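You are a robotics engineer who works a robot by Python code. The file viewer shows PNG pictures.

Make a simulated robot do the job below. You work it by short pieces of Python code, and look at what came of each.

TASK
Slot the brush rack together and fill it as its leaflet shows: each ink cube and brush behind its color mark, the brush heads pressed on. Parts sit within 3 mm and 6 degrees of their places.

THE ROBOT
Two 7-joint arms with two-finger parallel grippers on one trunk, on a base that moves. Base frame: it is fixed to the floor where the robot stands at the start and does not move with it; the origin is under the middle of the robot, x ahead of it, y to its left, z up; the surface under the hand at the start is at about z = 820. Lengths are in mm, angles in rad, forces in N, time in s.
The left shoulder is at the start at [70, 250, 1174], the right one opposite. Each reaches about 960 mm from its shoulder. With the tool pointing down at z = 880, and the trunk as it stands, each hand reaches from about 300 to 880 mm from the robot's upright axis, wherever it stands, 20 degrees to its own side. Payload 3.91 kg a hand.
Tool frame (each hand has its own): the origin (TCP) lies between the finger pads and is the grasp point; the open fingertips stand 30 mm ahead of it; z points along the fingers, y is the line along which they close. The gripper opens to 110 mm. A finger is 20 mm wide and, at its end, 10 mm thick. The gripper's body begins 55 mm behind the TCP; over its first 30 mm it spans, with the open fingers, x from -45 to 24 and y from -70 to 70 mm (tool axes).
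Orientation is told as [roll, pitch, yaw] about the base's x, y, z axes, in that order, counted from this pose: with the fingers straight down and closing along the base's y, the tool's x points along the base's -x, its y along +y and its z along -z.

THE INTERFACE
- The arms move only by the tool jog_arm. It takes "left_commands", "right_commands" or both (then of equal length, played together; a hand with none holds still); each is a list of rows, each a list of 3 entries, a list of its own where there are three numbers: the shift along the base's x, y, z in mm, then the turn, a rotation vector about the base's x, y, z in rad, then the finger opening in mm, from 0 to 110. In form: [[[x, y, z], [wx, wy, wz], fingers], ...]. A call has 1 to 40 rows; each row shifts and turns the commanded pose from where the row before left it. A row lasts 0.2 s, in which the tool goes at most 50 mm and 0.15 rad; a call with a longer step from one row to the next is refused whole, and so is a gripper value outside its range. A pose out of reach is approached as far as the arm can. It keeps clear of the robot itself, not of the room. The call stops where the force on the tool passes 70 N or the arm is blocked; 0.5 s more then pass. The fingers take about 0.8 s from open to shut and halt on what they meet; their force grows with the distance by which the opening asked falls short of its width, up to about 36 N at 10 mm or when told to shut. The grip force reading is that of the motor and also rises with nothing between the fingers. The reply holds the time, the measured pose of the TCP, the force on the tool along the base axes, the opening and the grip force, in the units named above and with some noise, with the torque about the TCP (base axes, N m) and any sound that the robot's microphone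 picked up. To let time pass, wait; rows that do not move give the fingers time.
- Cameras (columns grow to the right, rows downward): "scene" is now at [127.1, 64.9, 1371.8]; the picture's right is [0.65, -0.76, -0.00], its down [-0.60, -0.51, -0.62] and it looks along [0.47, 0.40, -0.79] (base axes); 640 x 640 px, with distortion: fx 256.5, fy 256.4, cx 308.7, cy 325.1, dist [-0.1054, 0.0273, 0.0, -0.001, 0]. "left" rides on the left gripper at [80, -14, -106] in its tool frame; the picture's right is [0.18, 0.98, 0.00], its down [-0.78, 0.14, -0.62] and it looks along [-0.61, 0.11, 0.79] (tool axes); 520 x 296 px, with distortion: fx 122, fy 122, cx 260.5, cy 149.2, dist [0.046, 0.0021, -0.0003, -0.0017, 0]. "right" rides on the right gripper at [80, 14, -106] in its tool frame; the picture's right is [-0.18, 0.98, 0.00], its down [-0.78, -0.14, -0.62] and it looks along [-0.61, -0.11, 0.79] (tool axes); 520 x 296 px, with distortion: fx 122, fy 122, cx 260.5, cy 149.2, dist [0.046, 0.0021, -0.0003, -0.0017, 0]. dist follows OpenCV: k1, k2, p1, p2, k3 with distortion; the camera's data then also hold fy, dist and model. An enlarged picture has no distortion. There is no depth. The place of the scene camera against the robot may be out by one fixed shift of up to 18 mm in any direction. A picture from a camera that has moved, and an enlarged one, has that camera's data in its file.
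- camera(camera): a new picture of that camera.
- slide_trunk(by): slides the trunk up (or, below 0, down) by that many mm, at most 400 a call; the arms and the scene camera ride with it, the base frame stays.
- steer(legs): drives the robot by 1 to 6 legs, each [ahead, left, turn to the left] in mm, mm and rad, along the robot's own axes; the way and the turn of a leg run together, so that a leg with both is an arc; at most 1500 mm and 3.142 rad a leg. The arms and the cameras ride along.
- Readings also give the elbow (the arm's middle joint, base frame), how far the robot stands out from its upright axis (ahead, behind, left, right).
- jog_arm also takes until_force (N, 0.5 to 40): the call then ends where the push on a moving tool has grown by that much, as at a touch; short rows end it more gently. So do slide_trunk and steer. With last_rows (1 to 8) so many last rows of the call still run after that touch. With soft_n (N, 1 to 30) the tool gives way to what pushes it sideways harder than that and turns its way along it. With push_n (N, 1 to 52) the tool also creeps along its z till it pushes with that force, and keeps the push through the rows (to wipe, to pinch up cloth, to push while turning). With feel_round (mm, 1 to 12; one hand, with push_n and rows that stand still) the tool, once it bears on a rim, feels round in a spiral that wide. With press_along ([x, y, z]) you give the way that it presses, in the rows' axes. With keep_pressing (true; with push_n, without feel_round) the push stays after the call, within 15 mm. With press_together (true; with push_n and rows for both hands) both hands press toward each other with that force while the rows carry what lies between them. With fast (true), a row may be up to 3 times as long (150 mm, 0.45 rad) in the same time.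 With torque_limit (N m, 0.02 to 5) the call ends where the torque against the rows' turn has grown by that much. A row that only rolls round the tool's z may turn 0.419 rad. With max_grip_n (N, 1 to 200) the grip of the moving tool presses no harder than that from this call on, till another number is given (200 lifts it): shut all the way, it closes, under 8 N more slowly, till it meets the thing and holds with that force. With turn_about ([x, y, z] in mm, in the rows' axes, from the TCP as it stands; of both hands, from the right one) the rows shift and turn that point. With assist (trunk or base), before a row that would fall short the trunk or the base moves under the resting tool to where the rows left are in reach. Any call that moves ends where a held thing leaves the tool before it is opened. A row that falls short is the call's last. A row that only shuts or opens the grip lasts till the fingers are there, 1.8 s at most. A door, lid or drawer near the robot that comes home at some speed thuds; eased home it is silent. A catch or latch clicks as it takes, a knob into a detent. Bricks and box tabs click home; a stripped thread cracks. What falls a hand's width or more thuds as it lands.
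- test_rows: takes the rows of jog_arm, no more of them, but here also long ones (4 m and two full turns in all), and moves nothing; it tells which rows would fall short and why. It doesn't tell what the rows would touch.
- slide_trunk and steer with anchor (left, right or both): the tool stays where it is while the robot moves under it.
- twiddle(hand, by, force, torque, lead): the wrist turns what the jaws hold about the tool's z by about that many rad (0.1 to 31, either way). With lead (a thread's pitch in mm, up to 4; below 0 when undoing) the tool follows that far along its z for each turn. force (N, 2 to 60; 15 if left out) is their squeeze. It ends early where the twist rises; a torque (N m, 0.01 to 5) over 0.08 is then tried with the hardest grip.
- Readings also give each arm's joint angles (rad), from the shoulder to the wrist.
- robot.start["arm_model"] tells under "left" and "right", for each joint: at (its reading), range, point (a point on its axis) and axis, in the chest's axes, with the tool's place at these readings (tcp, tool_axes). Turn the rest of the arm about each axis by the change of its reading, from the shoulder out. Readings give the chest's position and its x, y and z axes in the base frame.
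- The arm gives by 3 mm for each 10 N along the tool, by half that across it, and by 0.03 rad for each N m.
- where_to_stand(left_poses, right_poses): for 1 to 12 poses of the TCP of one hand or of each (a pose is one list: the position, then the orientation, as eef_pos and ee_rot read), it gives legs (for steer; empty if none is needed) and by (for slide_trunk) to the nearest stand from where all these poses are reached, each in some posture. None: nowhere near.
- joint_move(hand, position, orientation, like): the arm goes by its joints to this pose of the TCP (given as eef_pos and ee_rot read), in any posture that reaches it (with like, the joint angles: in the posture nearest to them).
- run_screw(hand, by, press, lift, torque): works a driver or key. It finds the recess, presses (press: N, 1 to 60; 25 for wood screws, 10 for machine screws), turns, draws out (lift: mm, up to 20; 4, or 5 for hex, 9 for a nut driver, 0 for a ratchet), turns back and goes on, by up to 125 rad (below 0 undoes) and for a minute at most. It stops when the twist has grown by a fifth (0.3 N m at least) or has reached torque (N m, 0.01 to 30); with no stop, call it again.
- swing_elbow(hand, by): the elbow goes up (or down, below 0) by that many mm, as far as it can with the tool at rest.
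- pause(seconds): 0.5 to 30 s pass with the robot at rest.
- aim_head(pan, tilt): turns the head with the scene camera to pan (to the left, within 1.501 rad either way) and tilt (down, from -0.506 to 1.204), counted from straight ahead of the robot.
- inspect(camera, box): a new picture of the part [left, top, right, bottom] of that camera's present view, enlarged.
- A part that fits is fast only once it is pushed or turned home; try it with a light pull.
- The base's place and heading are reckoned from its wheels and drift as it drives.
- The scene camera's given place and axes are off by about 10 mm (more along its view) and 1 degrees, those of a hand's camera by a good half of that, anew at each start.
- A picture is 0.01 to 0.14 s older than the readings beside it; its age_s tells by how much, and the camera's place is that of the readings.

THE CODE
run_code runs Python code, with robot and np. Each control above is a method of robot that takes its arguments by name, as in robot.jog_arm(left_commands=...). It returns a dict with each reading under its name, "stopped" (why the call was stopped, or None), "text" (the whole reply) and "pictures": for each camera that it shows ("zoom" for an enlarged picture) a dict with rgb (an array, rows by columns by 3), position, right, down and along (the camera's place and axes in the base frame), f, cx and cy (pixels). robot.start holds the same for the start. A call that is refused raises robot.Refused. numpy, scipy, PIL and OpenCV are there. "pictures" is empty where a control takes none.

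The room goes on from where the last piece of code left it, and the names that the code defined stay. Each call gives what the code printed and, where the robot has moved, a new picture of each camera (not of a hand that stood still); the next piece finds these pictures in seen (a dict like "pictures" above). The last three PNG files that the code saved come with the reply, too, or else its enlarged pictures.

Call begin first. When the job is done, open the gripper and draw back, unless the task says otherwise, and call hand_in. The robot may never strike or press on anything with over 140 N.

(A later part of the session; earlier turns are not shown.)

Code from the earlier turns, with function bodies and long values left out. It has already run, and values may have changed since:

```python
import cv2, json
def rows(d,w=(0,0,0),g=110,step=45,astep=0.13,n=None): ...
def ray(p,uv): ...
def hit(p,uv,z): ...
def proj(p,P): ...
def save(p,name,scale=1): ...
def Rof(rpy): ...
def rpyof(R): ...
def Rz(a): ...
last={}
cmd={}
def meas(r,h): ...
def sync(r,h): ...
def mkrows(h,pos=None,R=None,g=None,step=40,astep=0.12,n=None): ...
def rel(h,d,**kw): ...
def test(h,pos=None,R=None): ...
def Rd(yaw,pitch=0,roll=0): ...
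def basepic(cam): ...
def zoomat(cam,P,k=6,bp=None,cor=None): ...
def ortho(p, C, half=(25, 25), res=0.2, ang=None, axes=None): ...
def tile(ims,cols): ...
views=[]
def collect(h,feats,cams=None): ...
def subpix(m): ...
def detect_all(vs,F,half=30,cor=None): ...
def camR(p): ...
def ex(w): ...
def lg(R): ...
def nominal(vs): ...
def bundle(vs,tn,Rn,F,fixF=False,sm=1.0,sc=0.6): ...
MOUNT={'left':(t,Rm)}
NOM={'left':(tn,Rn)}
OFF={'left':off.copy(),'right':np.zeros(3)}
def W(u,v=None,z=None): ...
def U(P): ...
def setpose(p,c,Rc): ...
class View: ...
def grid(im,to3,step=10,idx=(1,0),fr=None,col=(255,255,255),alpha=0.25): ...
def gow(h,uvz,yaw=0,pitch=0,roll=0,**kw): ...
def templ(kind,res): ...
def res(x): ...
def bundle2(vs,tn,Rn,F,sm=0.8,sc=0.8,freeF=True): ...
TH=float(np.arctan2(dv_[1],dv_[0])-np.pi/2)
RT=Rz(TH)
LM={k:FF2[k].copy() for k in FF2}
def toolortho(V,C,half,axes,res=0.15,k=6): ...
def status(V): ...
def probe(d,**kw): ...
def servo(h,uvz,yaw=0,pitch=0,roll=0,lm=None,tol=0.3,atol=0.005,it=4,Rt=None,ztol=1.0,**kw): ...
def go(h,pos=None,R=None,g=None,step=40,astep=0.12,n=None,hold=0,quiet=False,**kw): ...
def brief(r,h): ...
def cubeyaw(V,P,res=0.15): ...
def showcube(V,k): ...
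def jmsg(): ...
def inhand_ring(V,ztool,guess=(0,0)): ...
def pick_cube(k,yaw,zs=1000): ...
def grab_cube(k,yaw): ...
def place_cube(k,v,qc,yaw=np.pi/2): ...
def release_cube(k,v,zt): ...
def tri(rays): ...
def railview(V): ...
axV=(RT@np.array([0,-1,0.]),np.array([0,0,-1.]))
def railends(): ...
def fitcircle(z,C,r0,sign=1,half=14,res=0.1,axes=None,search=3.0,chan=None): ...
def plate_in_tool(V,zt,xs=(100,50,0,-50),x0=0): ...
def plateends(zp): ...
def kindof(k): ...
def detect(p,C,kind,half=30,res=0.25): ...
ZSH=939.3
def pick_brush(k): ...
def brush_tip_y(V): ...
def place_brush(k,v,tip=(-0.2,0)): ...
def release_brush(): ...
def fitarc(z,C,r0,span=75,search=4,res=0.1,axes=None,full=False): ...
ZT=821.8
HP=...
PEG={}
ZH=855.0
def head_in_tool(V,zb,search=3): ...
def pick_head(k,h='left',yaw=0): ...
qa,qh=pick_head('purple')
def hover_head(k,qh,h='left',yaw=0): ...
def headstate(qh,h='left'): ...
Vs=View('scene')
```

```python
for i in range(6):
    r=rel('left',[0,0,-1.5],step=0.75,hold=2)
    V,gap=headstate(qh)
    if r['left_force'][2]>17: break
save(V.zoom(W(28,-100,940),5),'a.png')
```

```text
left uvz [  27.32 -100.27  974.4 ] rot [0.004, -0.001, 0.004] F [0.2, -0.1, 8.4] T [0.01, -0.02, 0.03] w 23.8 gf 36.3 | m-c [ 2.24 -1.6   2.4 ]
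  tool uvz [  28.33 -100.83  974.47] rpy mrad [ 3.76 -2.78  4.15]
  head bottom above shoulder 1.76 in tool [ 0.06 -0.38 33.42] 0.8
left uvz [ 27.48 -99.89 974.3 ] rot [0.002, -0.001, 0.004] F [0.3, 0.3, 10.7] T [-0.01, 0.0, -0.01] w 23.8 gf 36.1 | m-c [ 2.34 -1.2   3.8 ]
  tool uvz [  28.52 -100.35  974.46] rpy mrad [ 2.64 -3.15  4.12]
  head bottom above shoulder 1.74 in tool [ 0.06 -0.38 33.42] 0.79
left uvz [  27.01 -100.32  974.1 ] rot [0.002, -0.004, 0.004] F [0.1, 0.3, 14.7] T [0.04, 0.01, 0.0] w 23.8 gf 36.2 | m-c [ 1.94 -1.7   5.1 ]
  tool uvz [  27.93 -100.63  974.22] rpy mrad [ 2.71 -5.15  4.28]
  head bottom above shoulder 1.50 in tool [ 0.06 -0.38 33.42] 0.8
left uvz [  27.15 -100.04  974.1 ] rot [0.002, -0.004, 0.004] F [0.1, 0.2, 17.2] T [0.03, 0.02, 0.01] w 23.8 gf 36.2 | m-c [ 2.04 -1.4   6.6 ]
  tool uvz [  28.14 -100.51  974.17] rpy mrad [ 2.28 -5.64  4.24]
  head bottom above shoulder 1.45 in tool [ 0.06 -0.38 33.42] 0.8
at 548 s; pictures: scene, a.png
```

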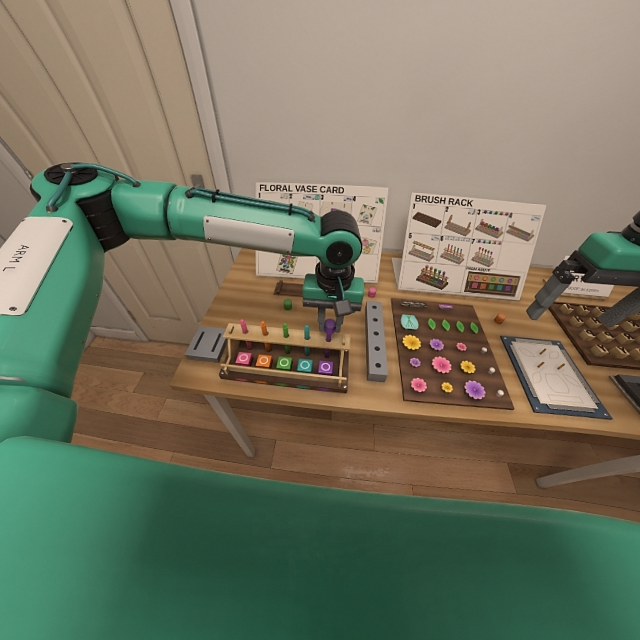

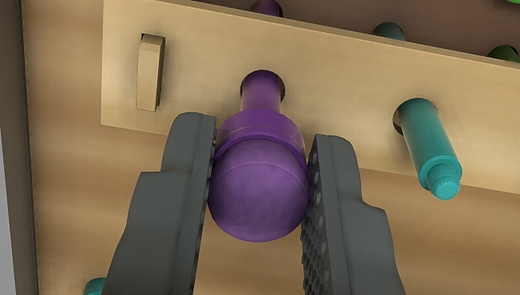

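```python
r=rel('left',[0,0,-3.5],step=0.7,hold=2)
V,gap=headstate(qh)
def shaftpic(v):
    Vs=View('scene',list(LM),verbose=False)
    im,to3=Vs.ortho(W(28,v,900),(18,85),0.2,axes=axV); return grid(im,to3,10,idx=(1,2))
a=shaftpic(-100)
dz=V.tool()[0][2]-OFF['left'][2]-cmd['left'][0][2]
r=rel('left',[0,0,dz+20],step=3,hold=2)
V,gap=headstate(qh); b=shaftpic(-100)
save(tile([a,b],2),'a.png')
```

```text
left uvz [  29.75 -100.23  973.4 ] rot [0.0, -0.006, 0.004] F [-0.6, 1.3, 26.3] T [0.05, 0.05, 0.01] w 23.8 gf 36.3 | m-c [ 4.64 -1.2   9.4 ]
  tool uvz [  29.15 -101.47  973.85] rpy mrad [ 1.76 -6.85  4.29]
  head bottom above shoulder 1.13 in tool [ 0.06 -0.3  33.42] 0.79
left uvz [ 28.61 -99.75 993.9 ] rot [0.002, 0.001, 0.005] F [-0.8, -0.1, -1.1] T [-0.01, -0.02, -0.05] w 23.8 gf 35.6 | m-c [ 3.44 -0.9   0.35]
  tool uvz [  29.18 -100.46  992.76] rpy mrad [ 3.49 -0.02  4.39]
  head bottom above shoulder 20.04 in tool [ 0.02 -0.3  33.42] 0.8
at 552 s; pictures: scene, left, a.png
```

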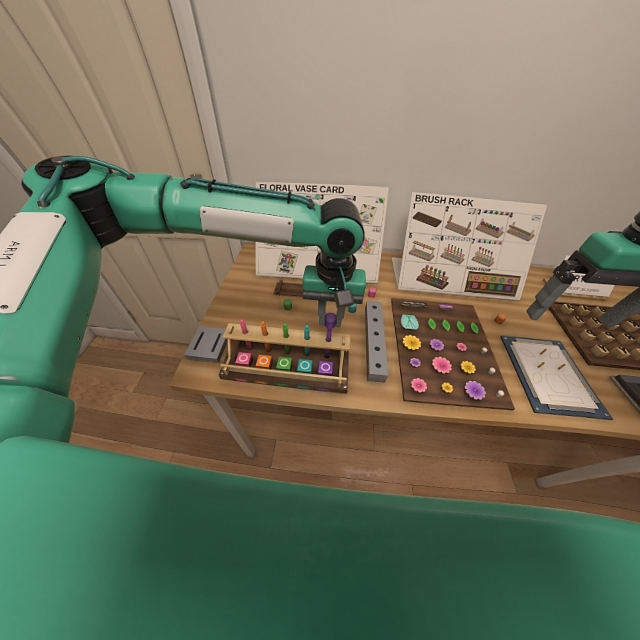

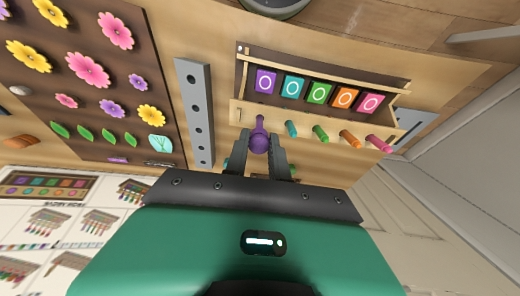

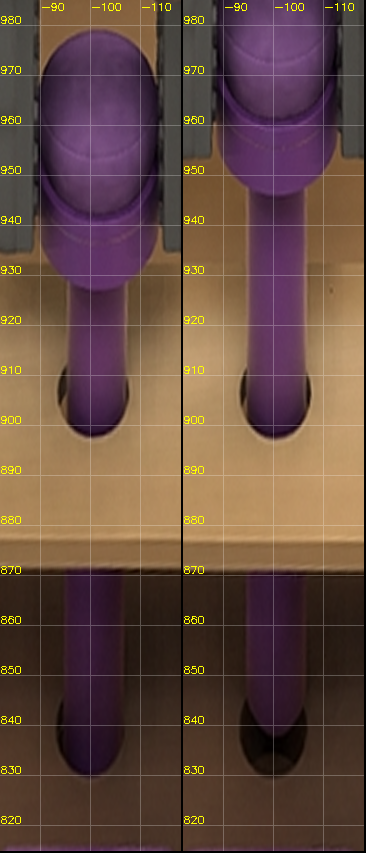

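```python
r=rel('left',RT@np.array([-0.9,0.3,0]),hold=1,quiet=True)
r=rel('left',[0,0,-23],step=1.5,until_force=4)
V,gap=headstate(qh)
assert gap<2.6
def release_head(h='left'):
    r=go(h,g=34,hold=2,quiet=True)
    r=rel(h,[0,0,36],step=9,quiet=True)
    r=rel(h,[0,0,20],step=20,quiet=True)
release_head()
a=shaftpic(-100); save(a,'c.png')
qa,qh=pick_head('teal')
```

```text
left uvz [  26.98 -100.52  974.3 ] rot [0.002, 0.003, 0.005] F [-0.2, -0.3, -0.2] T [0.01, -0.02, 0.01] w 23.8 gf 36.0 | m-c [ 2.88 -2.07  3.75]
    ["stopped in row 15 (left hand): the force on the tool changed by as much as was asked; the commanded pose now lies on the row's line, as far along as the tool got"]
  tool uvz [ 27.39 -99.84 974.75] rpy mrad [ 3.59 -0.2   3.99]
  head bottom above shoulder 2.03 in tool [ 0.02 -0.3  33.42] 0.8
teal seen at [ 217.2 -162.9  821.8] 0.88 n 0
  before grip [ 0.18 -0.02 35.08] 0.96
  before grip [ 0.14 -0.38 33.06] 0.96
left uvz [ 217.42 -163.18  855.5 ] rot [0.001, -0.003, 0.002] F [-0.2, 0.8, -0.2] T [-0.02, -0.03, 0.0] w 24.1 gf 36.0 | m-c [ 3.44 -1.46  1.11]
  tool uvz [ 216.77 -162.79  854.81] rpy mrad [ 0.4  -1.94  1.17]
  gripped [ 0.18 -0.26 33.03] 0.95
  lifted [ 0.46 -0.26 33.03] 0.98 w 23.8
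at 570 s; pictures: scene, left, c.png, a.png
```

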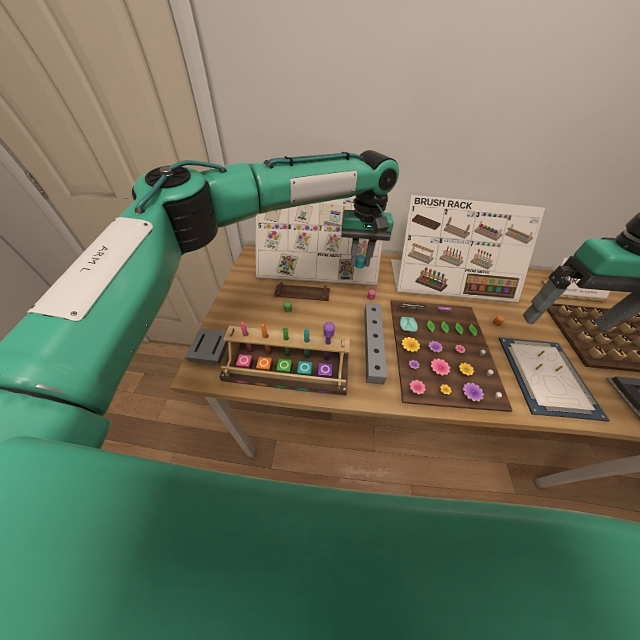

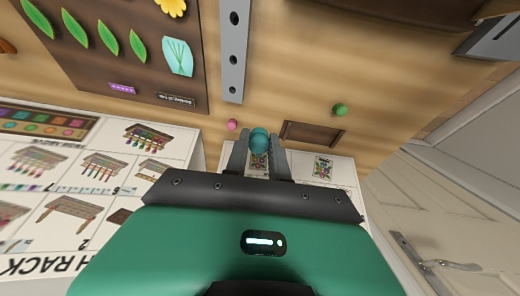

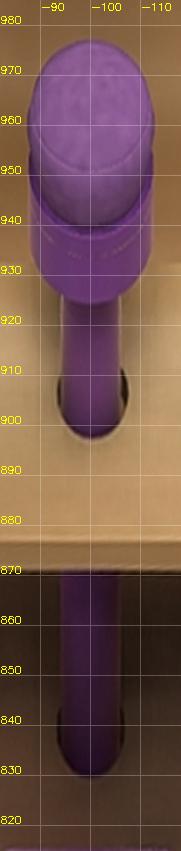

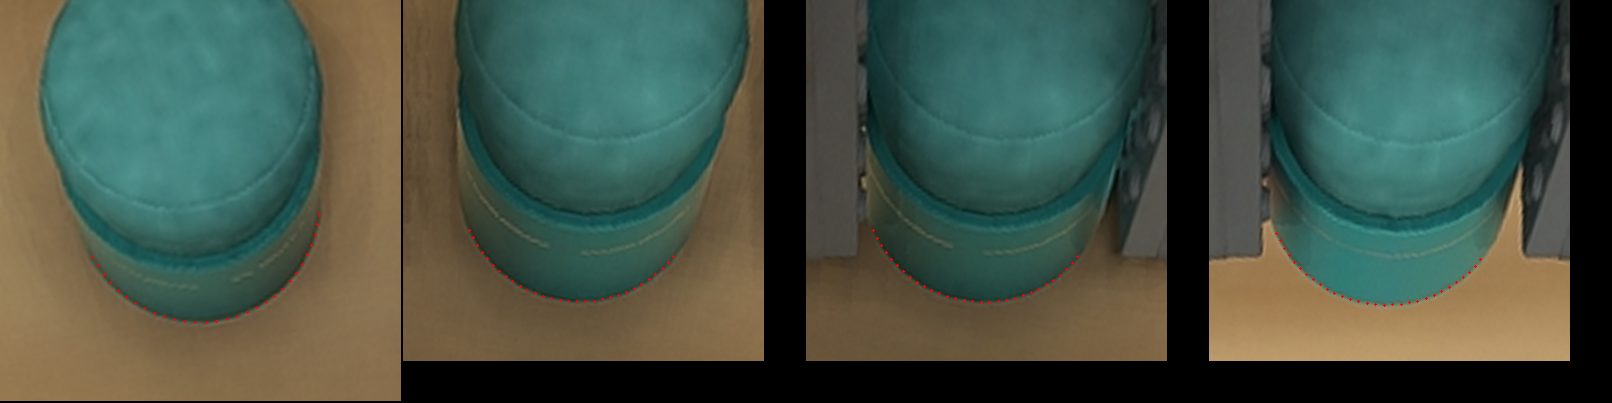

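```python
def press_head(k,qh,h='left',yaw=0):
    V=hover_head(k,qh,h,yaw)
    r=rel(h,[0,0,-11.5],step=0.8,until_force=13,hold=2)
    V,gap=headstate(qh,h)
    if r['stopped'] and gap>3: return gap
    r=rel(h,[0,0,-12],step=0.6,until_force=18)
    V,gap=headstate(qh,h)
    return gap
gap=press_head('teal',qh)
a=shaftpic(-50); save(a,'c.png')
```

```text
servo n=5 err uvz [-0.86  0.23  1.1 ] mrad [-1.68  2.5  -2.74]
  servo n=5 err uvz [ 0.03  0.61 -0.02] mrad [-1.03  2.33 -2.6 ]
  servo n=5 err uvz [-0.65  0.59 -0.89] mrad [-1.56  2.9  -3.04]
  servo n=5 err uvz [-0.6  -0.01 -0.54] mrad [-2.52  2.15 -2.62]
  servo n=5 err uvz [ 0.6   0.01 -0.57] mrad [-1.9   2.44 -2.77]
  servo n=5 err uvz [ 0.58 -0.03 -0.53] mrad [-1.96  2.04 -2.7 ]
  servo n=5 err uvz [-0.3  -0.2   0.52] mrad [-1.18  1.77 -2.75]
left uvz [ 28.89 -51.06 975.2 ] rot [-0.001, -0.005, 0.002] F [0.5, -0.3, 13.2] T [-0.01, 0.04, 0.01] w 23.8 gf 36.0 | m-c [ 3.92 -2.38  5.29]
    ['heard: snap']
  tool uvz [ 28.4  -51.21 975.14] rpy mrad [ 0.35 -4.73  2.62]
  head bottom above shoulder 2.80 in tool [ 0.62 -0.34 33.03] 0.86
left uvz [ 27.53 -50.05 973.6 ] rot [-0.001, -0.006, 0.002] F [1.2, -0.4, 1.4] T [-0.01, 0.0, 0.01] w 23.8 gf 36.2 | m-c [ 2.42 -1.58 15.69]
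    ["stopped in row 18 (left hand): the force on the tool changed by as much as was asked; the commanded pose now lies on the row's line, as far along as the tool got"]
  tool uvz [ 29.39 -50.76 973.54] rpy mrad [-1.44 -5.68  2.42]
  head bottom above shoulder 1.21 in tool [-0.02 -0.18 33.03] 0.85
at 584 s; pictures: scene, left, c.png
```

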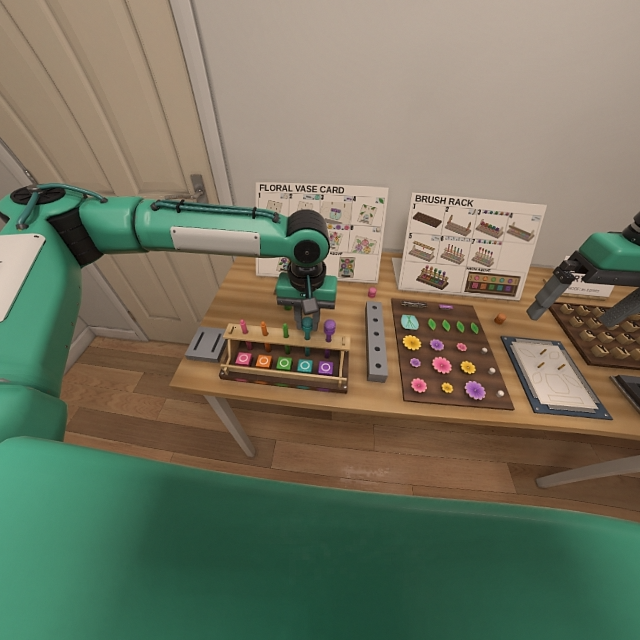

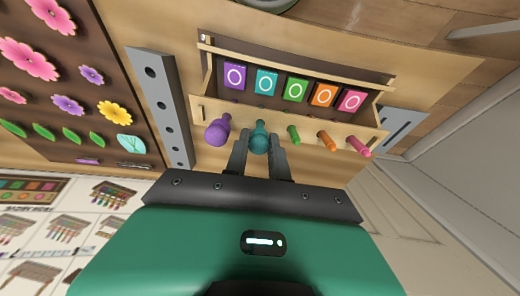

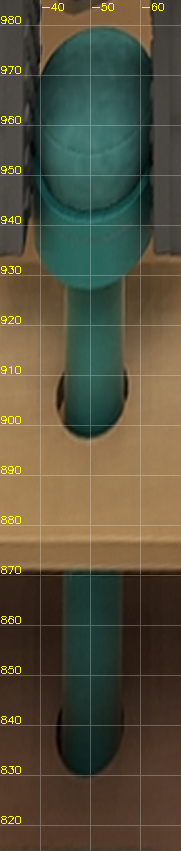

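```python
def press_head(k,qh,h='left',yaw=0):
    V=hover_head(k,qh,h,yaw)
    r=rel(h,[0,0,-11.5],step=0.8,until_force=15,hold=2)
    V,gap=headstate(qh,h)
    if r['stopped'] and gap>3.5: return gap
    r=rel(h,[0,0,-12],step=0.6,until_force=float(np.clip(23-r[h+'_force'][2],8,23)))
    V,gap=headstate(qh,h)
    return gap
release_head()
qa,qh=pick_head('green')
gap=press_head('green',qh)
a=shaftpic(0); save(a,'c.png')
assert gap<2.6
release_head()
c=U(HP['pink']); test('left',W(c[0],c[1],1020),Rd(TH))
```

```text
green seen at [206.23  32.52 821.8 ] 0.87 n 0
  before grip [ 0.34  0.14 34.24] 0.93
left uvz [206.39  32.08 856.5 ] rot [0.002, -0.002, 0.003] F [0.3, 1.0, -0.2] T [0.02, 0.03, 0.0] w 23.9 gf 36.2 | m-c [ 3.06 -1.17  1.01]
  tool uvz [205.74  32.09 856.09] rpy mrad [ 1.83 -1.54  1.53]
  gripped [ 0.02 -0.26 34.26] 0.9
  lifted [ 0.1  -0.18 34.26] 0.92 w 23.9
  servo n=5 err uvz [-1.43 -0.03  0.44] mrad [-1.74  2.86 -1.24]
  servo n=5 err uvz [-0.52 -0.    0.59] mrad [-2.15  3.28 -1.56]
  servo n=5 err uvz [-0.86  0.46 -0.65] mrad [-1.88  1.92 -1.54]
  servo n=5 err uvz [-0.91  0.32 -0.39] mrad [-2.52  1.62 -1.7 ]
  servo n=5 err uvz [ 0.27 -0.09  0.05] mrad [-0.9   1.89 -1.52]
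left uvz [ 26.17  -0.1  975.4 ] rot [0.002, -0.004, 0.003] F [0.5, 0.0, 7.9] T [0.01, -0.0, 0.04] w 23.9 gf 35.4 | m-c [ 2.7  -0.93  2.93]
    ['heard: snap']
  tool uvz [ 27.01  -0.03 975.22] rpy mrad [ 0.88 -2.62  1.53]
  head bottom above shoulder 1.66 in tool [ 0.02 -0.18 34.26] 0.71
left uvz [ 27.98  -1.59 975.7 ] rot [0.002, -0.007, 0.002] F [0.2, 0.1, 2.8] T [0.04, -0.03, -0.02] w 23.9 gf 35.7 | m-c [ 4.7  -2.13 15.23]
    ["stopped in row 14 (left hand): the force on the tool changed by as much as was asked; the commanded pose now lies on the row's line, as far along as the tool got"]
  tool uvz [ 27.66  -1.22 975.39] rpy mrad [ 1.7  -6.76  2.16]
  head bottom above shoulder 1.83 in tool [ 0.02 -0.18 34.26] 0.7
left hand would fall short: row 9 (row 9: joint 2 at its end (1 is at the shoulder); short by 17.0 mm and 0.0 rad; no clear posture reaches the last pose from here; it does with the base 100.0 mm ahead and 0.0 to the left; it does with the tool turned by [0.07, -0.524, 0.0] rad about the base axes; with assist the robot looks for a place from which the rows are in reach)
at 614 s; pictures: scene, left, a.png, c.png
```

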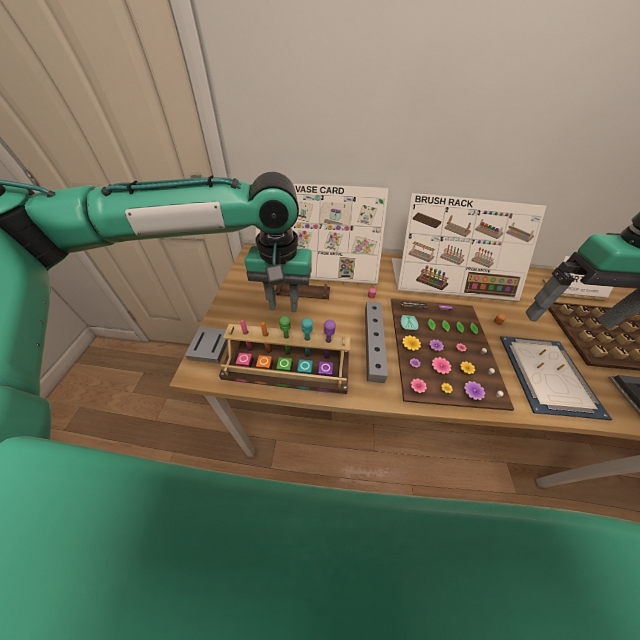

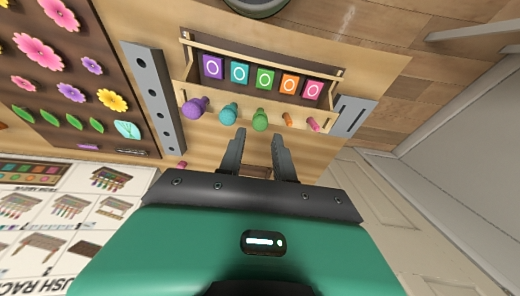

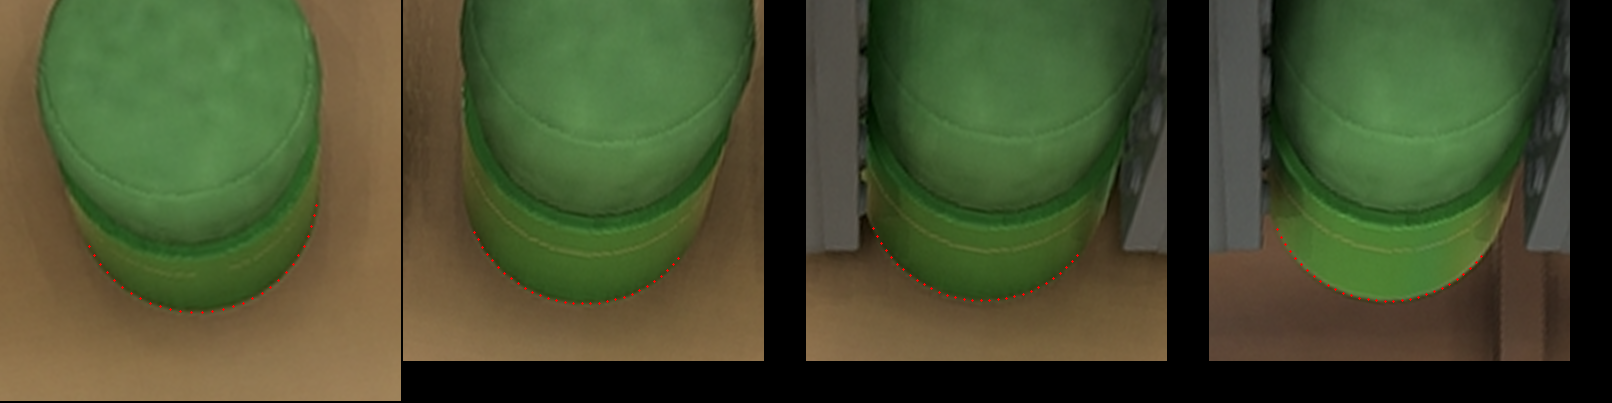

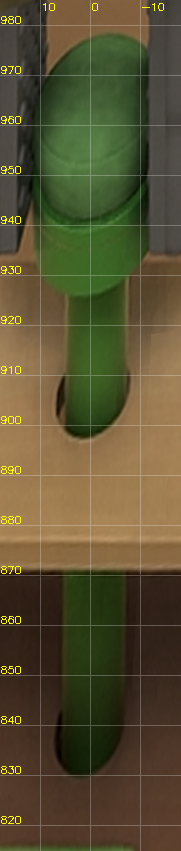

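```python
r=gow('left',[0,380,1100],g=40,quiet=True)
sync(last['r'],'right')
r=gow('right',[40,-250,1100],g=60,hold=1); print(r['right_joint angles'])
nR=len(views)
feats={k:LM[k] for k in LM}
for uvz,yaw,pitch,roll in [([50,-60,1050],0,0,0),([20,-110,1040],0.6,0,0),([40,10,1050],-0.6,0,0),([0,20,1040],-1.3,0,0),([0,-20,1060],0,0.3,0),([30,-60,1060],-0.2,0.1,-0.3),([30,-40,1090],0.2,0.1,0.3),([0,-30,1030],0,0,0)]:
    r=gow('right',uvz,yaw,pitch,roll,hold=2); collect('right',feats)
RV=views[nR:]
save(detect_all(RV,feats,25),'a.png')
```

```text
right uvz [  42.74 -251.19 1103.2 ] rot [0.001, 0.002, 0.003] F [0.4, -0.4, 0.0] T [0.0, 0.01, 0.0] w 59.9 gf 0.1 | m-c [ 2.89 -0.77  3.2 ]
[1.728, 0.651, -1.431, 1.923, -1.372, 1.745, -1.841]
right uvz [  52.28  -59.   1049.8 ] rot [0.001, 0.002, 0.003] F [-0.2, 0.6, -0.1] T [0.0, -0.04, 0.01] w 59.9 gf 0.0 | m-c [ 2.1   1.33 -0.2 ]
right uvz [  21.46 -110.42 1039.  ] rot [-0.001, 0.003, 0.599] F [-0.3, -0.4, 0.2] T [0.0, 0.0, -0.01] w 59.9 gf 0.1 | m-c [ 1.51 -0.2  -1.  ]
right uvz [  42.68   10.27 1049.7 ] rot [-0.007, -0.002, -0.602] F [-0.7, -0.7, 0.3] T [0.02, 0.01, -0.02] w 59.9 gf 0.1 | m-c [ 2.61  0.67 -0.3 ]
right uvz [   0.61   19.68 1040.2 ] rot [-0.002, -0.005, -1.305] F [0.1, 0.2, -0.5] T [-0.04, -0.0, -0.01] w 59.9 gf 0.1 | m-c [ 0.65 -0.23  0.2 ]
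right uvz [   2.96  -19.49 1060.8 ] rot [-0.002, 0.305, 0.003] F [0.2, -0.1, -0.4] T [-0.02, 0.01, 0.0] w 59.9 gf 0.1 | m-c [2.86 0.94 0.8 ]
right uvz [  30.95  -58.95 1059.4 ] rot [-0.301, 0.097, -0.206] F [-0.3, -0.4, -0.4] T [0.03, -0.01, 0.01] w 59.9 gf 0.0 | m-c [ 0.79  1.18 -0.6 ]
right uvz [  32.76  -38.7  1089.  ] rot [0.297, 0.097, 0.194] F [-0.7, 0.0, -0.5] T [0.03, -0.01, -0.01] w 59.9 gf 0.0 | m-c [ 2.53  1.7  -1.  ]
right uvz [   2.64  -32.49 1029.3 ] rot [-0.003, 0.0, -0.005] F [-0.2, 0.2, -0.5] T [0.01, -0.0, -0.02] w 59.9 gf 0.0 | m-c [ 2.98 -2.07 -0.7 ]
at 635 s; pictures: scene, right, left, a.png
```

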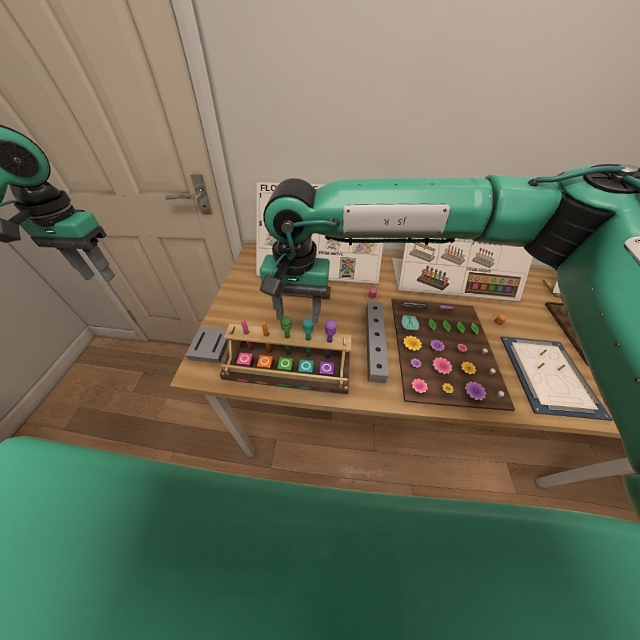

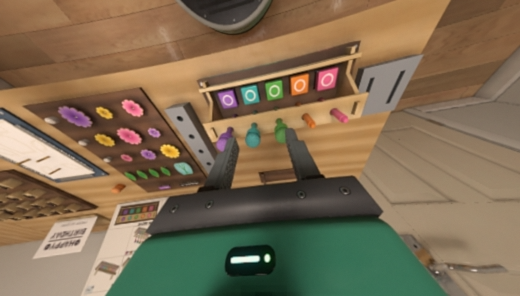

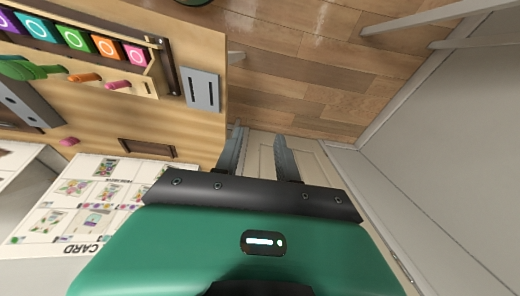

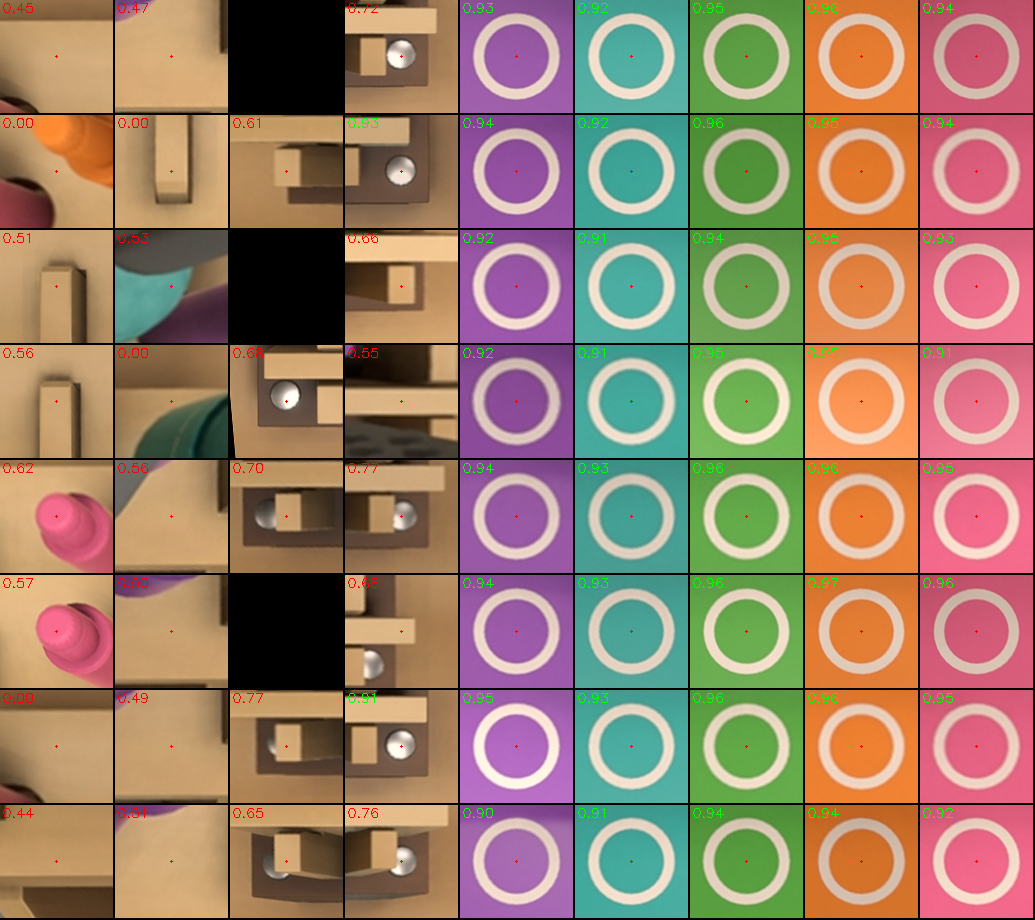

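```python
tnR,RnR=nominal(RV); NOM['right']=(tnR,RnR); print(tnR)
tR,RmR,offR,offrR,_,dR=bundle2(RV,tnR,RnR,feats,freeF=False)
MOUNT['right']=(tR,RmR); OFF['right']=offR.copy()
V=View('right',list(LM)); status(V)
im,to3,fr=toolortho(V,[10,0,10],(50,30),([0,-1,0],[0,0,1]))
save(grid(im,to3,5,idx=(1,2),fr=fr),'a.png')
c=U(HP['orange'])
r=gow('right',[60,-300,1050],g=40,quiet=True)
test('right',W(c[0],c[1],855),Rd(TH))
r=gow('right',[c[0],c[1],1000],g=40,hold=1); print(r['right_joint angles'])
V=View('right'); im,to3=V.ortho(HP['orange'],(90,90),0.3,k=3); save(grid(im,to3,10),'b.png')
```

```text
[  80.08   14.74 -106.29]
mount dt [ 4.32 -0.49  6.16] dw mrad [2.28 0.33 3.46] sd [0.6  0.46 0.35 1.94 1.2  0.97]
off [ 2.26  0.43 -0.39] [-2.54 -0.08 -2.45] F [-0.  0.  0. -0.  0. -0.] rms 0.06199028154086523
right refined with ['purple', 'teal', 'green', 'orange', 'pink'] shift [ 0.39 -0.38 -0.17 -0.03 -0.51 -2.05] res 0.12
  tool uvz [   3.22  -31.79 1029.66] rpy mrad [-1.74 -0.74 -5.16]
every row is in reach
right uvz [ 227.26 -618.81  998.6 ] rot [-0.003, 0.002, -0.005] F [0.7, -0.2, 0.0] T [0.04, -0.02, 0.0] w 40.1 gf 0.0 | m-c [ 1.72 -0.19 -1.79]
[1.688, 0.911, -1.737, 1.119, -1.478, 1.534, -2.932]
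at 641 s; pictures: scene, right, a.png, b.png
```

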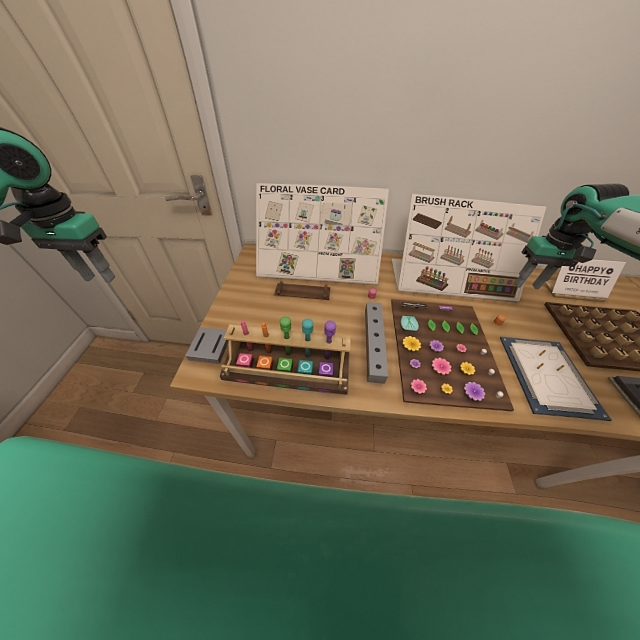

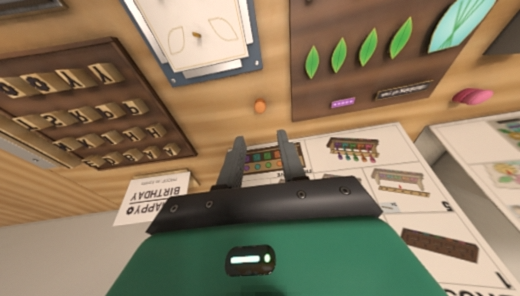

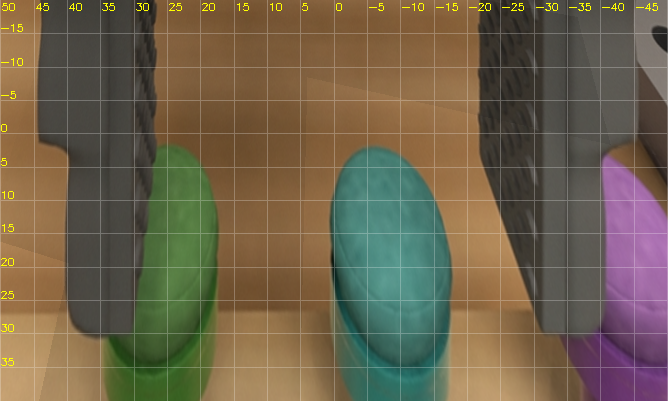

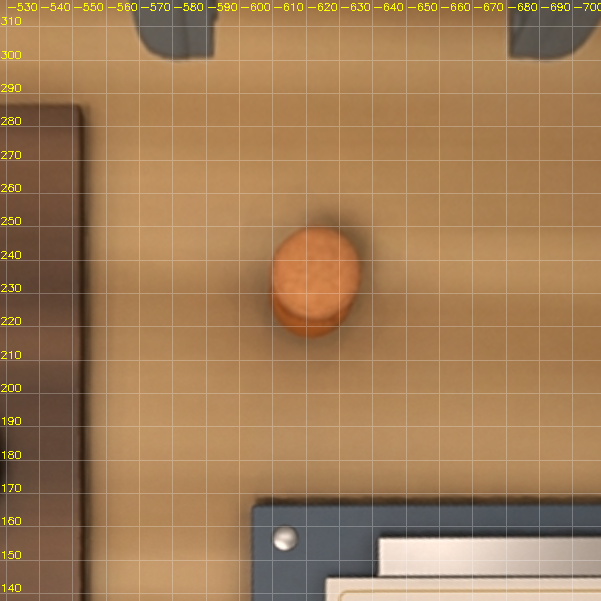

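```python
HP['orange']=W(229,-621.5,ZT)
qa,qh=pick_head('orange','right',yaw=-0.25)
r=gow('right',[100,-250,1050],yaw=-0.1,quiet=True)
V=View('right',list(LM)); print(head_in_tool(V,qh[2])[:2])
```

```text
orange seen at [ 228.42 -621.6   821.8 ] 0.9 n 0
  before grip [ 0.54  0.46 34.78] 0.95
  before grip [ 0.54  0.26 32.97] 0.94
right uvz [ 226.67 -620.74  854.3 ] rot [-0.003, 0.0, -0.251] F [-0.1, -0.6, -0.2] T [0.0, 0.03, 0.01] w 24.2 gf 36.0 | m-c [ 1.08  1.66 -0.34]
  tool uvz [ 227.21 -621.69  854.49] rpy mrad [  -2.47   -0.24 -251.02]
  gripped [-0.38 -0.06 32.83] 0.92
  lifted [-0.38 -0.22 32.83] 0.94 w 24.2
right refined with ['sFR'] shift [ 0.11  0.32  0.09  0.62 -0.14 -0.25] res 0.01
(array([-0.3 , -0.3 , 32.83]), np.float64(0.8792957409345895))
at 653 s; pictures: scene, right, a.png
```

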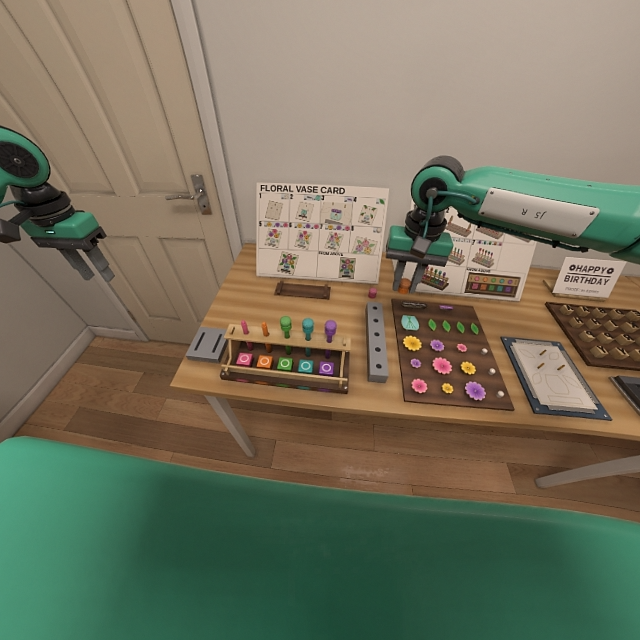

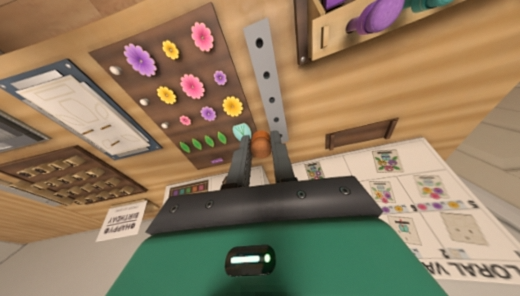

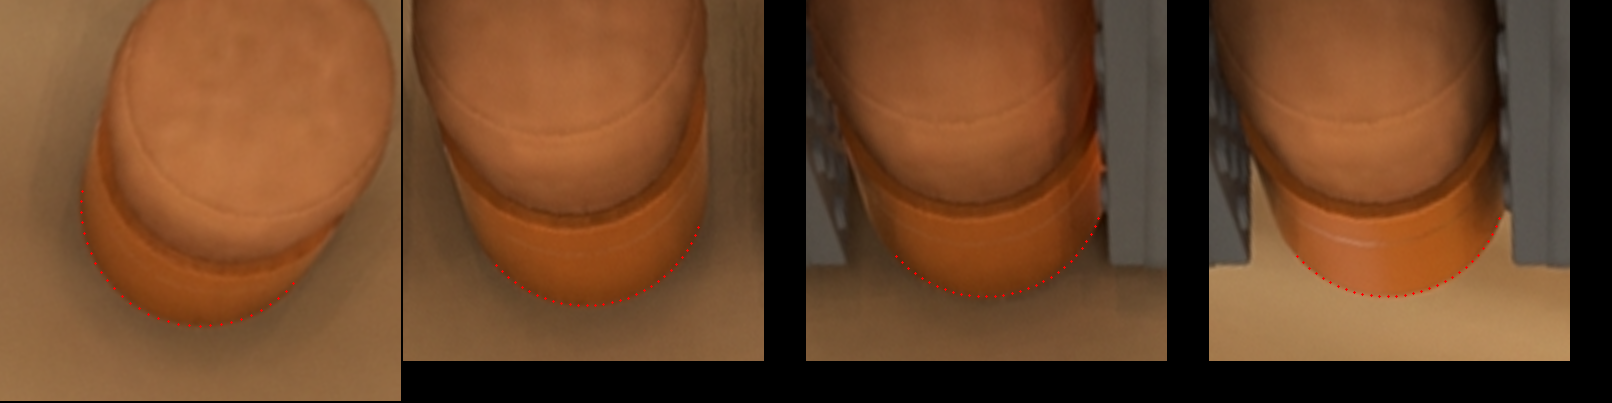

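```python
r=gow('right',[60,50,1050],yaw=0,quiet=True,hold=1)
V=View('right',list(LM)); 
for k in ['orange','pink']:
    P,s,crop=fitarc(V.zoom(PEG[k]),PEG[k],6,span=180,search=1.5); print(k,U(P),U(PEG[k]),round(s,2))
gap=press_head('orange',qh,'right')
a=shaftpic(50); save(a,'c.png')
```

```text
right refined with ['purple', 'teal', 'green', 'orange', 'pink'] shift [-0.12  0.05  0.67 -0.97  0.45  0.45] res 0.06
orange [ 27.56  50.44 939.3 ] [ 27.6   50.76 939.3 ] 0.88
pink [ 27.68  99.52 939.3 ] [ 27.76 100.   939.3 ] 0.77
  servo n=5 err uvz [-0.14  1.14 -1.41] mrad [ 3.93 -0.68 -1.17]
  servo n=5 err uvz [ 0.35 -0.18  0.1 ] mrad [ 4.03 -0.48 -0.92]
  servo n=5 err uvz [ 0.05 -1.57 -0.32] mrad [ 4.58 -0.92 -0.75]
  servo n=5 err uvz [ 0.66  0.03 -0.16] mrad [ 4.06 -0.56 -0.67]
  servo n=5 err uvz [ 0.58  0.06 -0.13] mrad [ 4.42 -0.75 -0.52]
  servo n=5 err uvz [-0.52  0.04 -0.29] mrad [ 3.97 -0.15 -0.91]
  servo n=5 err uvz [-0.52  0.05  0.2 ] mrad [ 3.7  -0.18 -0.72]
  servo n=5 err uvz [ 0.17 -0.6   0.41] mrad [ 4.25 -0.03 -0.35]
  servo n=5 err uvz [ 0.39 -0.78  0.32] mrad [ 3.9  -0.24 -0.95]
right uvz [ 27.42  51.68 974.7 ] rot [-0.004, -0.001, 0.0] F [-0.6, -0.6, 12.1] T [-0.01, 0.01, -0.01] w 24.2 gf 35.6 | m-c [2.02 1.97 4.79]
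    ['heard: snap']
  tool uvz [ 27.98  51.2  974.55] rpy mrad [-3.42 -1.32  0.5 ]
  head bottom above shoulder 2.42 in tool [-0.38 -0.14 32.83] 0.71
right uvz [ 26.99  50.12 974.9 ] rot [-0.001, -0.003, -0.001] F [-0.6, 0.5, 0.9] T [-0.01, -0.02, 0.01] w 24.2 gf 36.6 | m-c [ 1.82  0.37 16.99]
    ["stopped in row 11 (right hand): the force on the tool changed by as much as was asked; the commanded pose now lies on the row's line, as far along as the tool got"]
  tool uvz [ 27.66  51.24 974.85] rpy mrad [-0.44 -2.92  0.07]
  head bottom above shoulder 2.72 in tool [-0.38 -0.18 32.83] 0.7
at 669 s; pictures: scene, right, c.png
```

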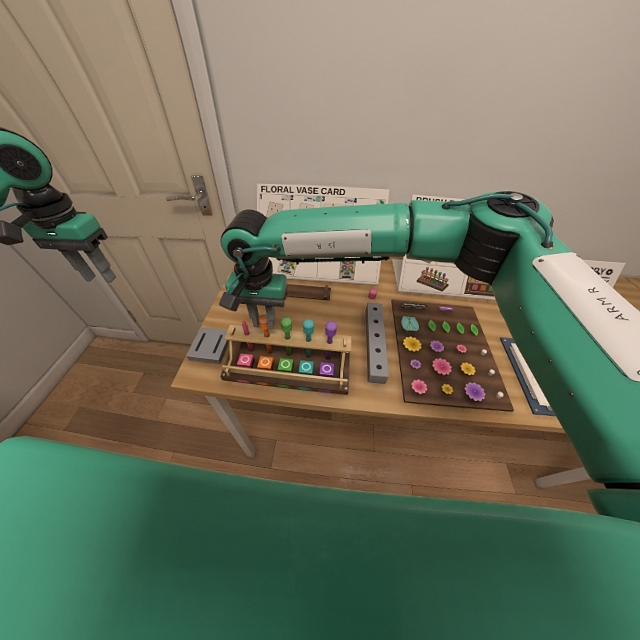

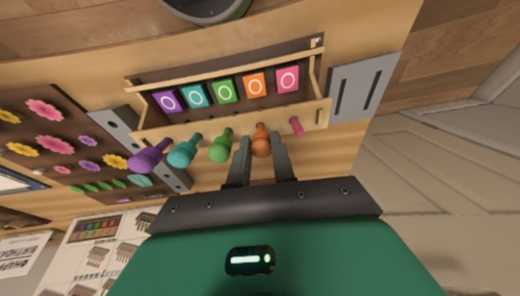

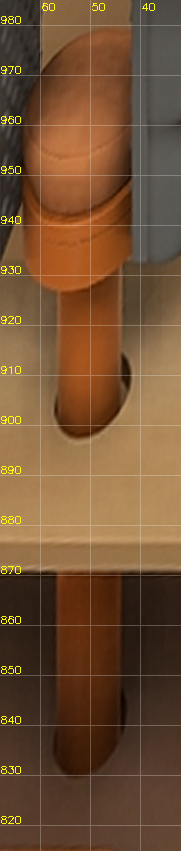

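```python
release_head('right')
r=gow('right',[120,-100,1040],g=40,quiet=True)
c=U(HP['pink']); test('right',W(c[0],c[1],855),Rd(TH))
qa,qh=pick_head('pink','right',yaw=0)
r=gow('right',[100,50,1050],yaw=0,quiet=True)
gap=press_head('pink',qh,'right')
a=shaftpic(100); save(a,'c.png')
```

```text
every row is in reach
pink seen at [ 295.   -226.63  821.8 ] 0.76 n 0
  before grip [ 0.3  -0.98 33.19] 0.84
  before grip [ 0.58  0.26 33.83] 0.83
right uvz [ 295.14 -227.14  855.4 ] rot [-0.002, -0.001, 0.0] F [0.1, -0.1, 0.2] T [0.0, 0.0, 0.01] w 23.9 gf 36.2 | m-c [ 1.92 -0.05 -1.58]
  tool uvz [ 295.17 -226.99  855.78] rpy mrad [-2.43 -1.    0.3 ]
  gripped [ 0.86 -0.34 33.9 ] 0.82
  lifted [ 0.82 -0.38 33.9 ] 0.92 w 23.9
  servo n=6 err uvz [ 0.81 -0.17  3.28] mrad [4.82 0.94 0.87]
  servo n=6 err uvz [-0.24  0.   -0.61] mrad [3.31 1.66 0.52]
  servo n=6 err uvz [ 0.11 -0.69 -0.87] mrad [4.09 0.88 1.08]
  servo n=6 err uvz [-0.1   0.28  0.15] mrad [3.4  0.45 0.83]
right uvz [ 27.95 101.34 974.9 ] rot [-0.001, -0.003, 0.0] F [-0.5, -0.4, 9.2] T [0.05, 0.03, -0.01] w 23.9 gf 35.9 | m-c [0.47 2.02 0.34]
    ['heard: snap']
  tool uvz [ 29.29 101.12 975.36] rpy mrad [-1.76 -2.41 -1.15]
  head bottom above shoulder 2.16 in tool [ 0.9 -0.3 33.9] 0.65
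right uvz [ 27.61 101.09 975.1 ] rot [-0.002, -0.001, 0.0] F [0.9, -0.2, 1.3] T [-0.01, 0.0, 0.0] w 23.9 gf 35.6 | m-c [ 0.17  1.72 12.54]
    ["stopped in row 13 (right hand): the force on the tool changed by as much as was asked; the commanded pose now lies on the row's line, as far along as the tool got"]
  tool uvz [ 29.26 101.06 975.77] rpy mrad [-3.42 -1.47 -0.83]
  head bottom above shoulder 2.57 in tool [ 0.94 -0.3  33.9 ] 0.64
at 697 s; pictures: scene, right, a.png, c.png
```

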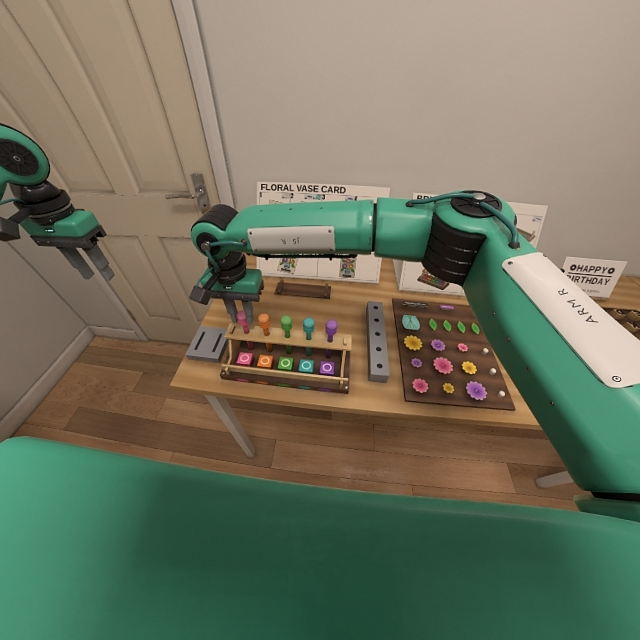

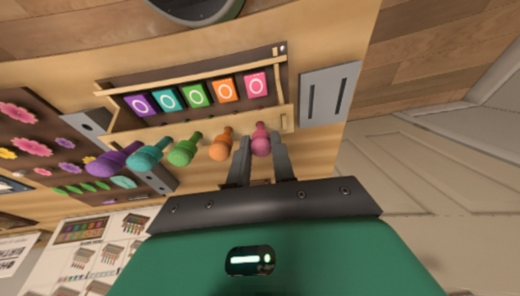

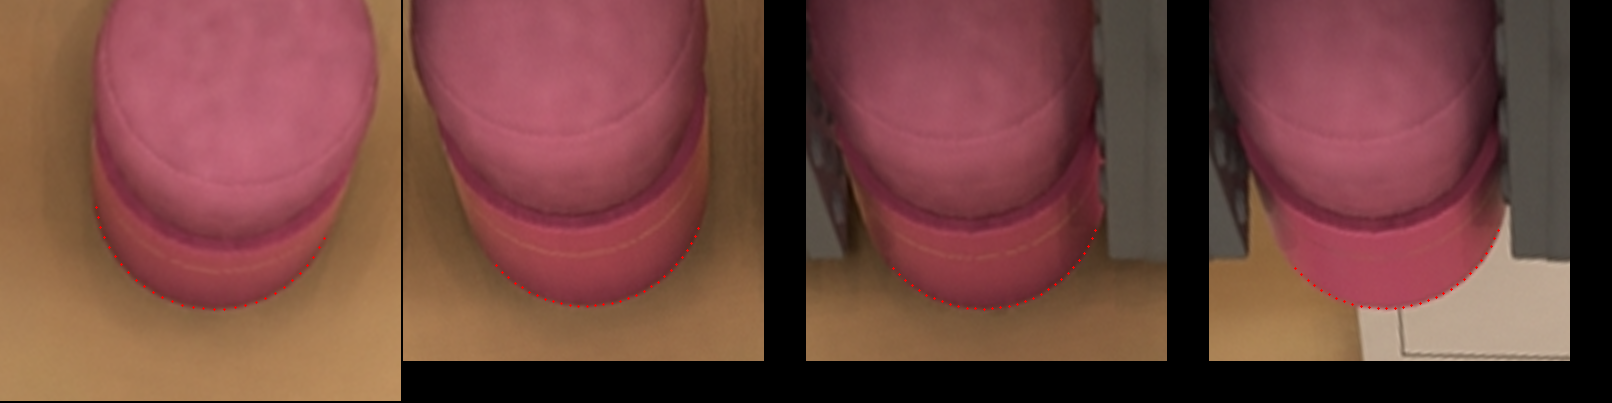

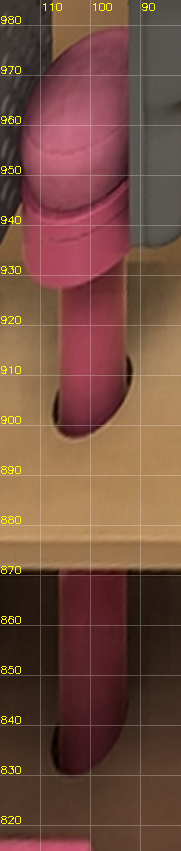

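```python
release_head('right')
r=rel('right',[0,0,50],quiet=True)
r=gow('right',[-20,-450,1130],g=110,quiet=True)
r=gow('left',[0,60,1080],g=110,quiet=True)
r=gow('left',[70,10,1050],g=110,hold=2,quiet=True)
V=View('left',list(LM)); Vs=View('scene',list(LM)); Vtop=V
cols=['pink','orange','green','teal','purple']; VV_=[100,50,0,-50,-100]
im,to3=V.ortho(W(0,0,905.6),(165,75),0.25,k=4); save(grid(im,to3,50,alpha=0.15),'b.png')
r=gow('left',[-60,0,1040],pitch=-0.3,hold=2,quiet=True)
V=View('left',list(LM)); print(U(V.c)); ims=[]
for k,v in zip(cols,VV_):
    C=W(28,v,941.3); rr=[]
    for X in [V,Vs]:
        P,s,crop=fitarc(X.zoom(C),C,12,span=70,search=3.5); rr.append((X.c,P-X.c)); ims.append(cv2.resize(crop,None,fx=.35,fy=.35))
    # top view: foam rim
    C2=W(28,v,966); P2,s2,crop=fitarc(Vtop.zoom(C2),C2,12,span=180,search=3); ims.append(cv2.resize(crop,None,fx=.35,fy=.35))
    P,e=tri(rr); print(k,'head bottom',U(P),e,' foam centre',U(P2),round(s2,2))
save(tile(ims,9),'a.png')
save(Vs.zoom(W(10,0,895),4),'c.png')
```

```text
left refined with ['purple', 'teal', 'green', 'orange', 'pink'] shift [ 0.29 -0.37  0.78 -0.15  0.16  1.9 ] res 0.11
scene refined with ['sNR', 'purple', 'teal', 'green', 'orange', 'pink'] shift [ 1.13  0.21 -1.6   0.68 -0.45  0.57] res 0.13
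left refined with ['purple', 'teal', 'green', 'orange', 'pink'] shift [ 1.13  0.2   0.24 -0.68 -1.89  0.67] res 0.05
[-169.4   -13.54 1115.66]
pink head bottom [ 33.43 102.17 934.96] [0.29, 0.29]  foam centre [ 28.06 100.26 966.  ] 0.29
orange head bottom [ 33.72  52.67 934.41] [0.19, 0.19]  foam centre [ 31.26  48.82 966.  ] 0.36
green head bottom [ 30.46   0.02 937.88] [0.42, 0.42]  foam centre [ 30.46   0.26 966.  ] 0.38
teal head bottom [ 29.37 -50.55 938.07] [0.12, 0.12]  foam centre [ 30.22 -53.1  966.  ] 0.39
purple head bottom [  32.14 -100.06  934.99] [0.39, 0.39]  foam centre [ 30.42 -97.62 966.  ] 0.23
at 710 s; pictures: scene, right, left, b.png, a.png, c.png
```

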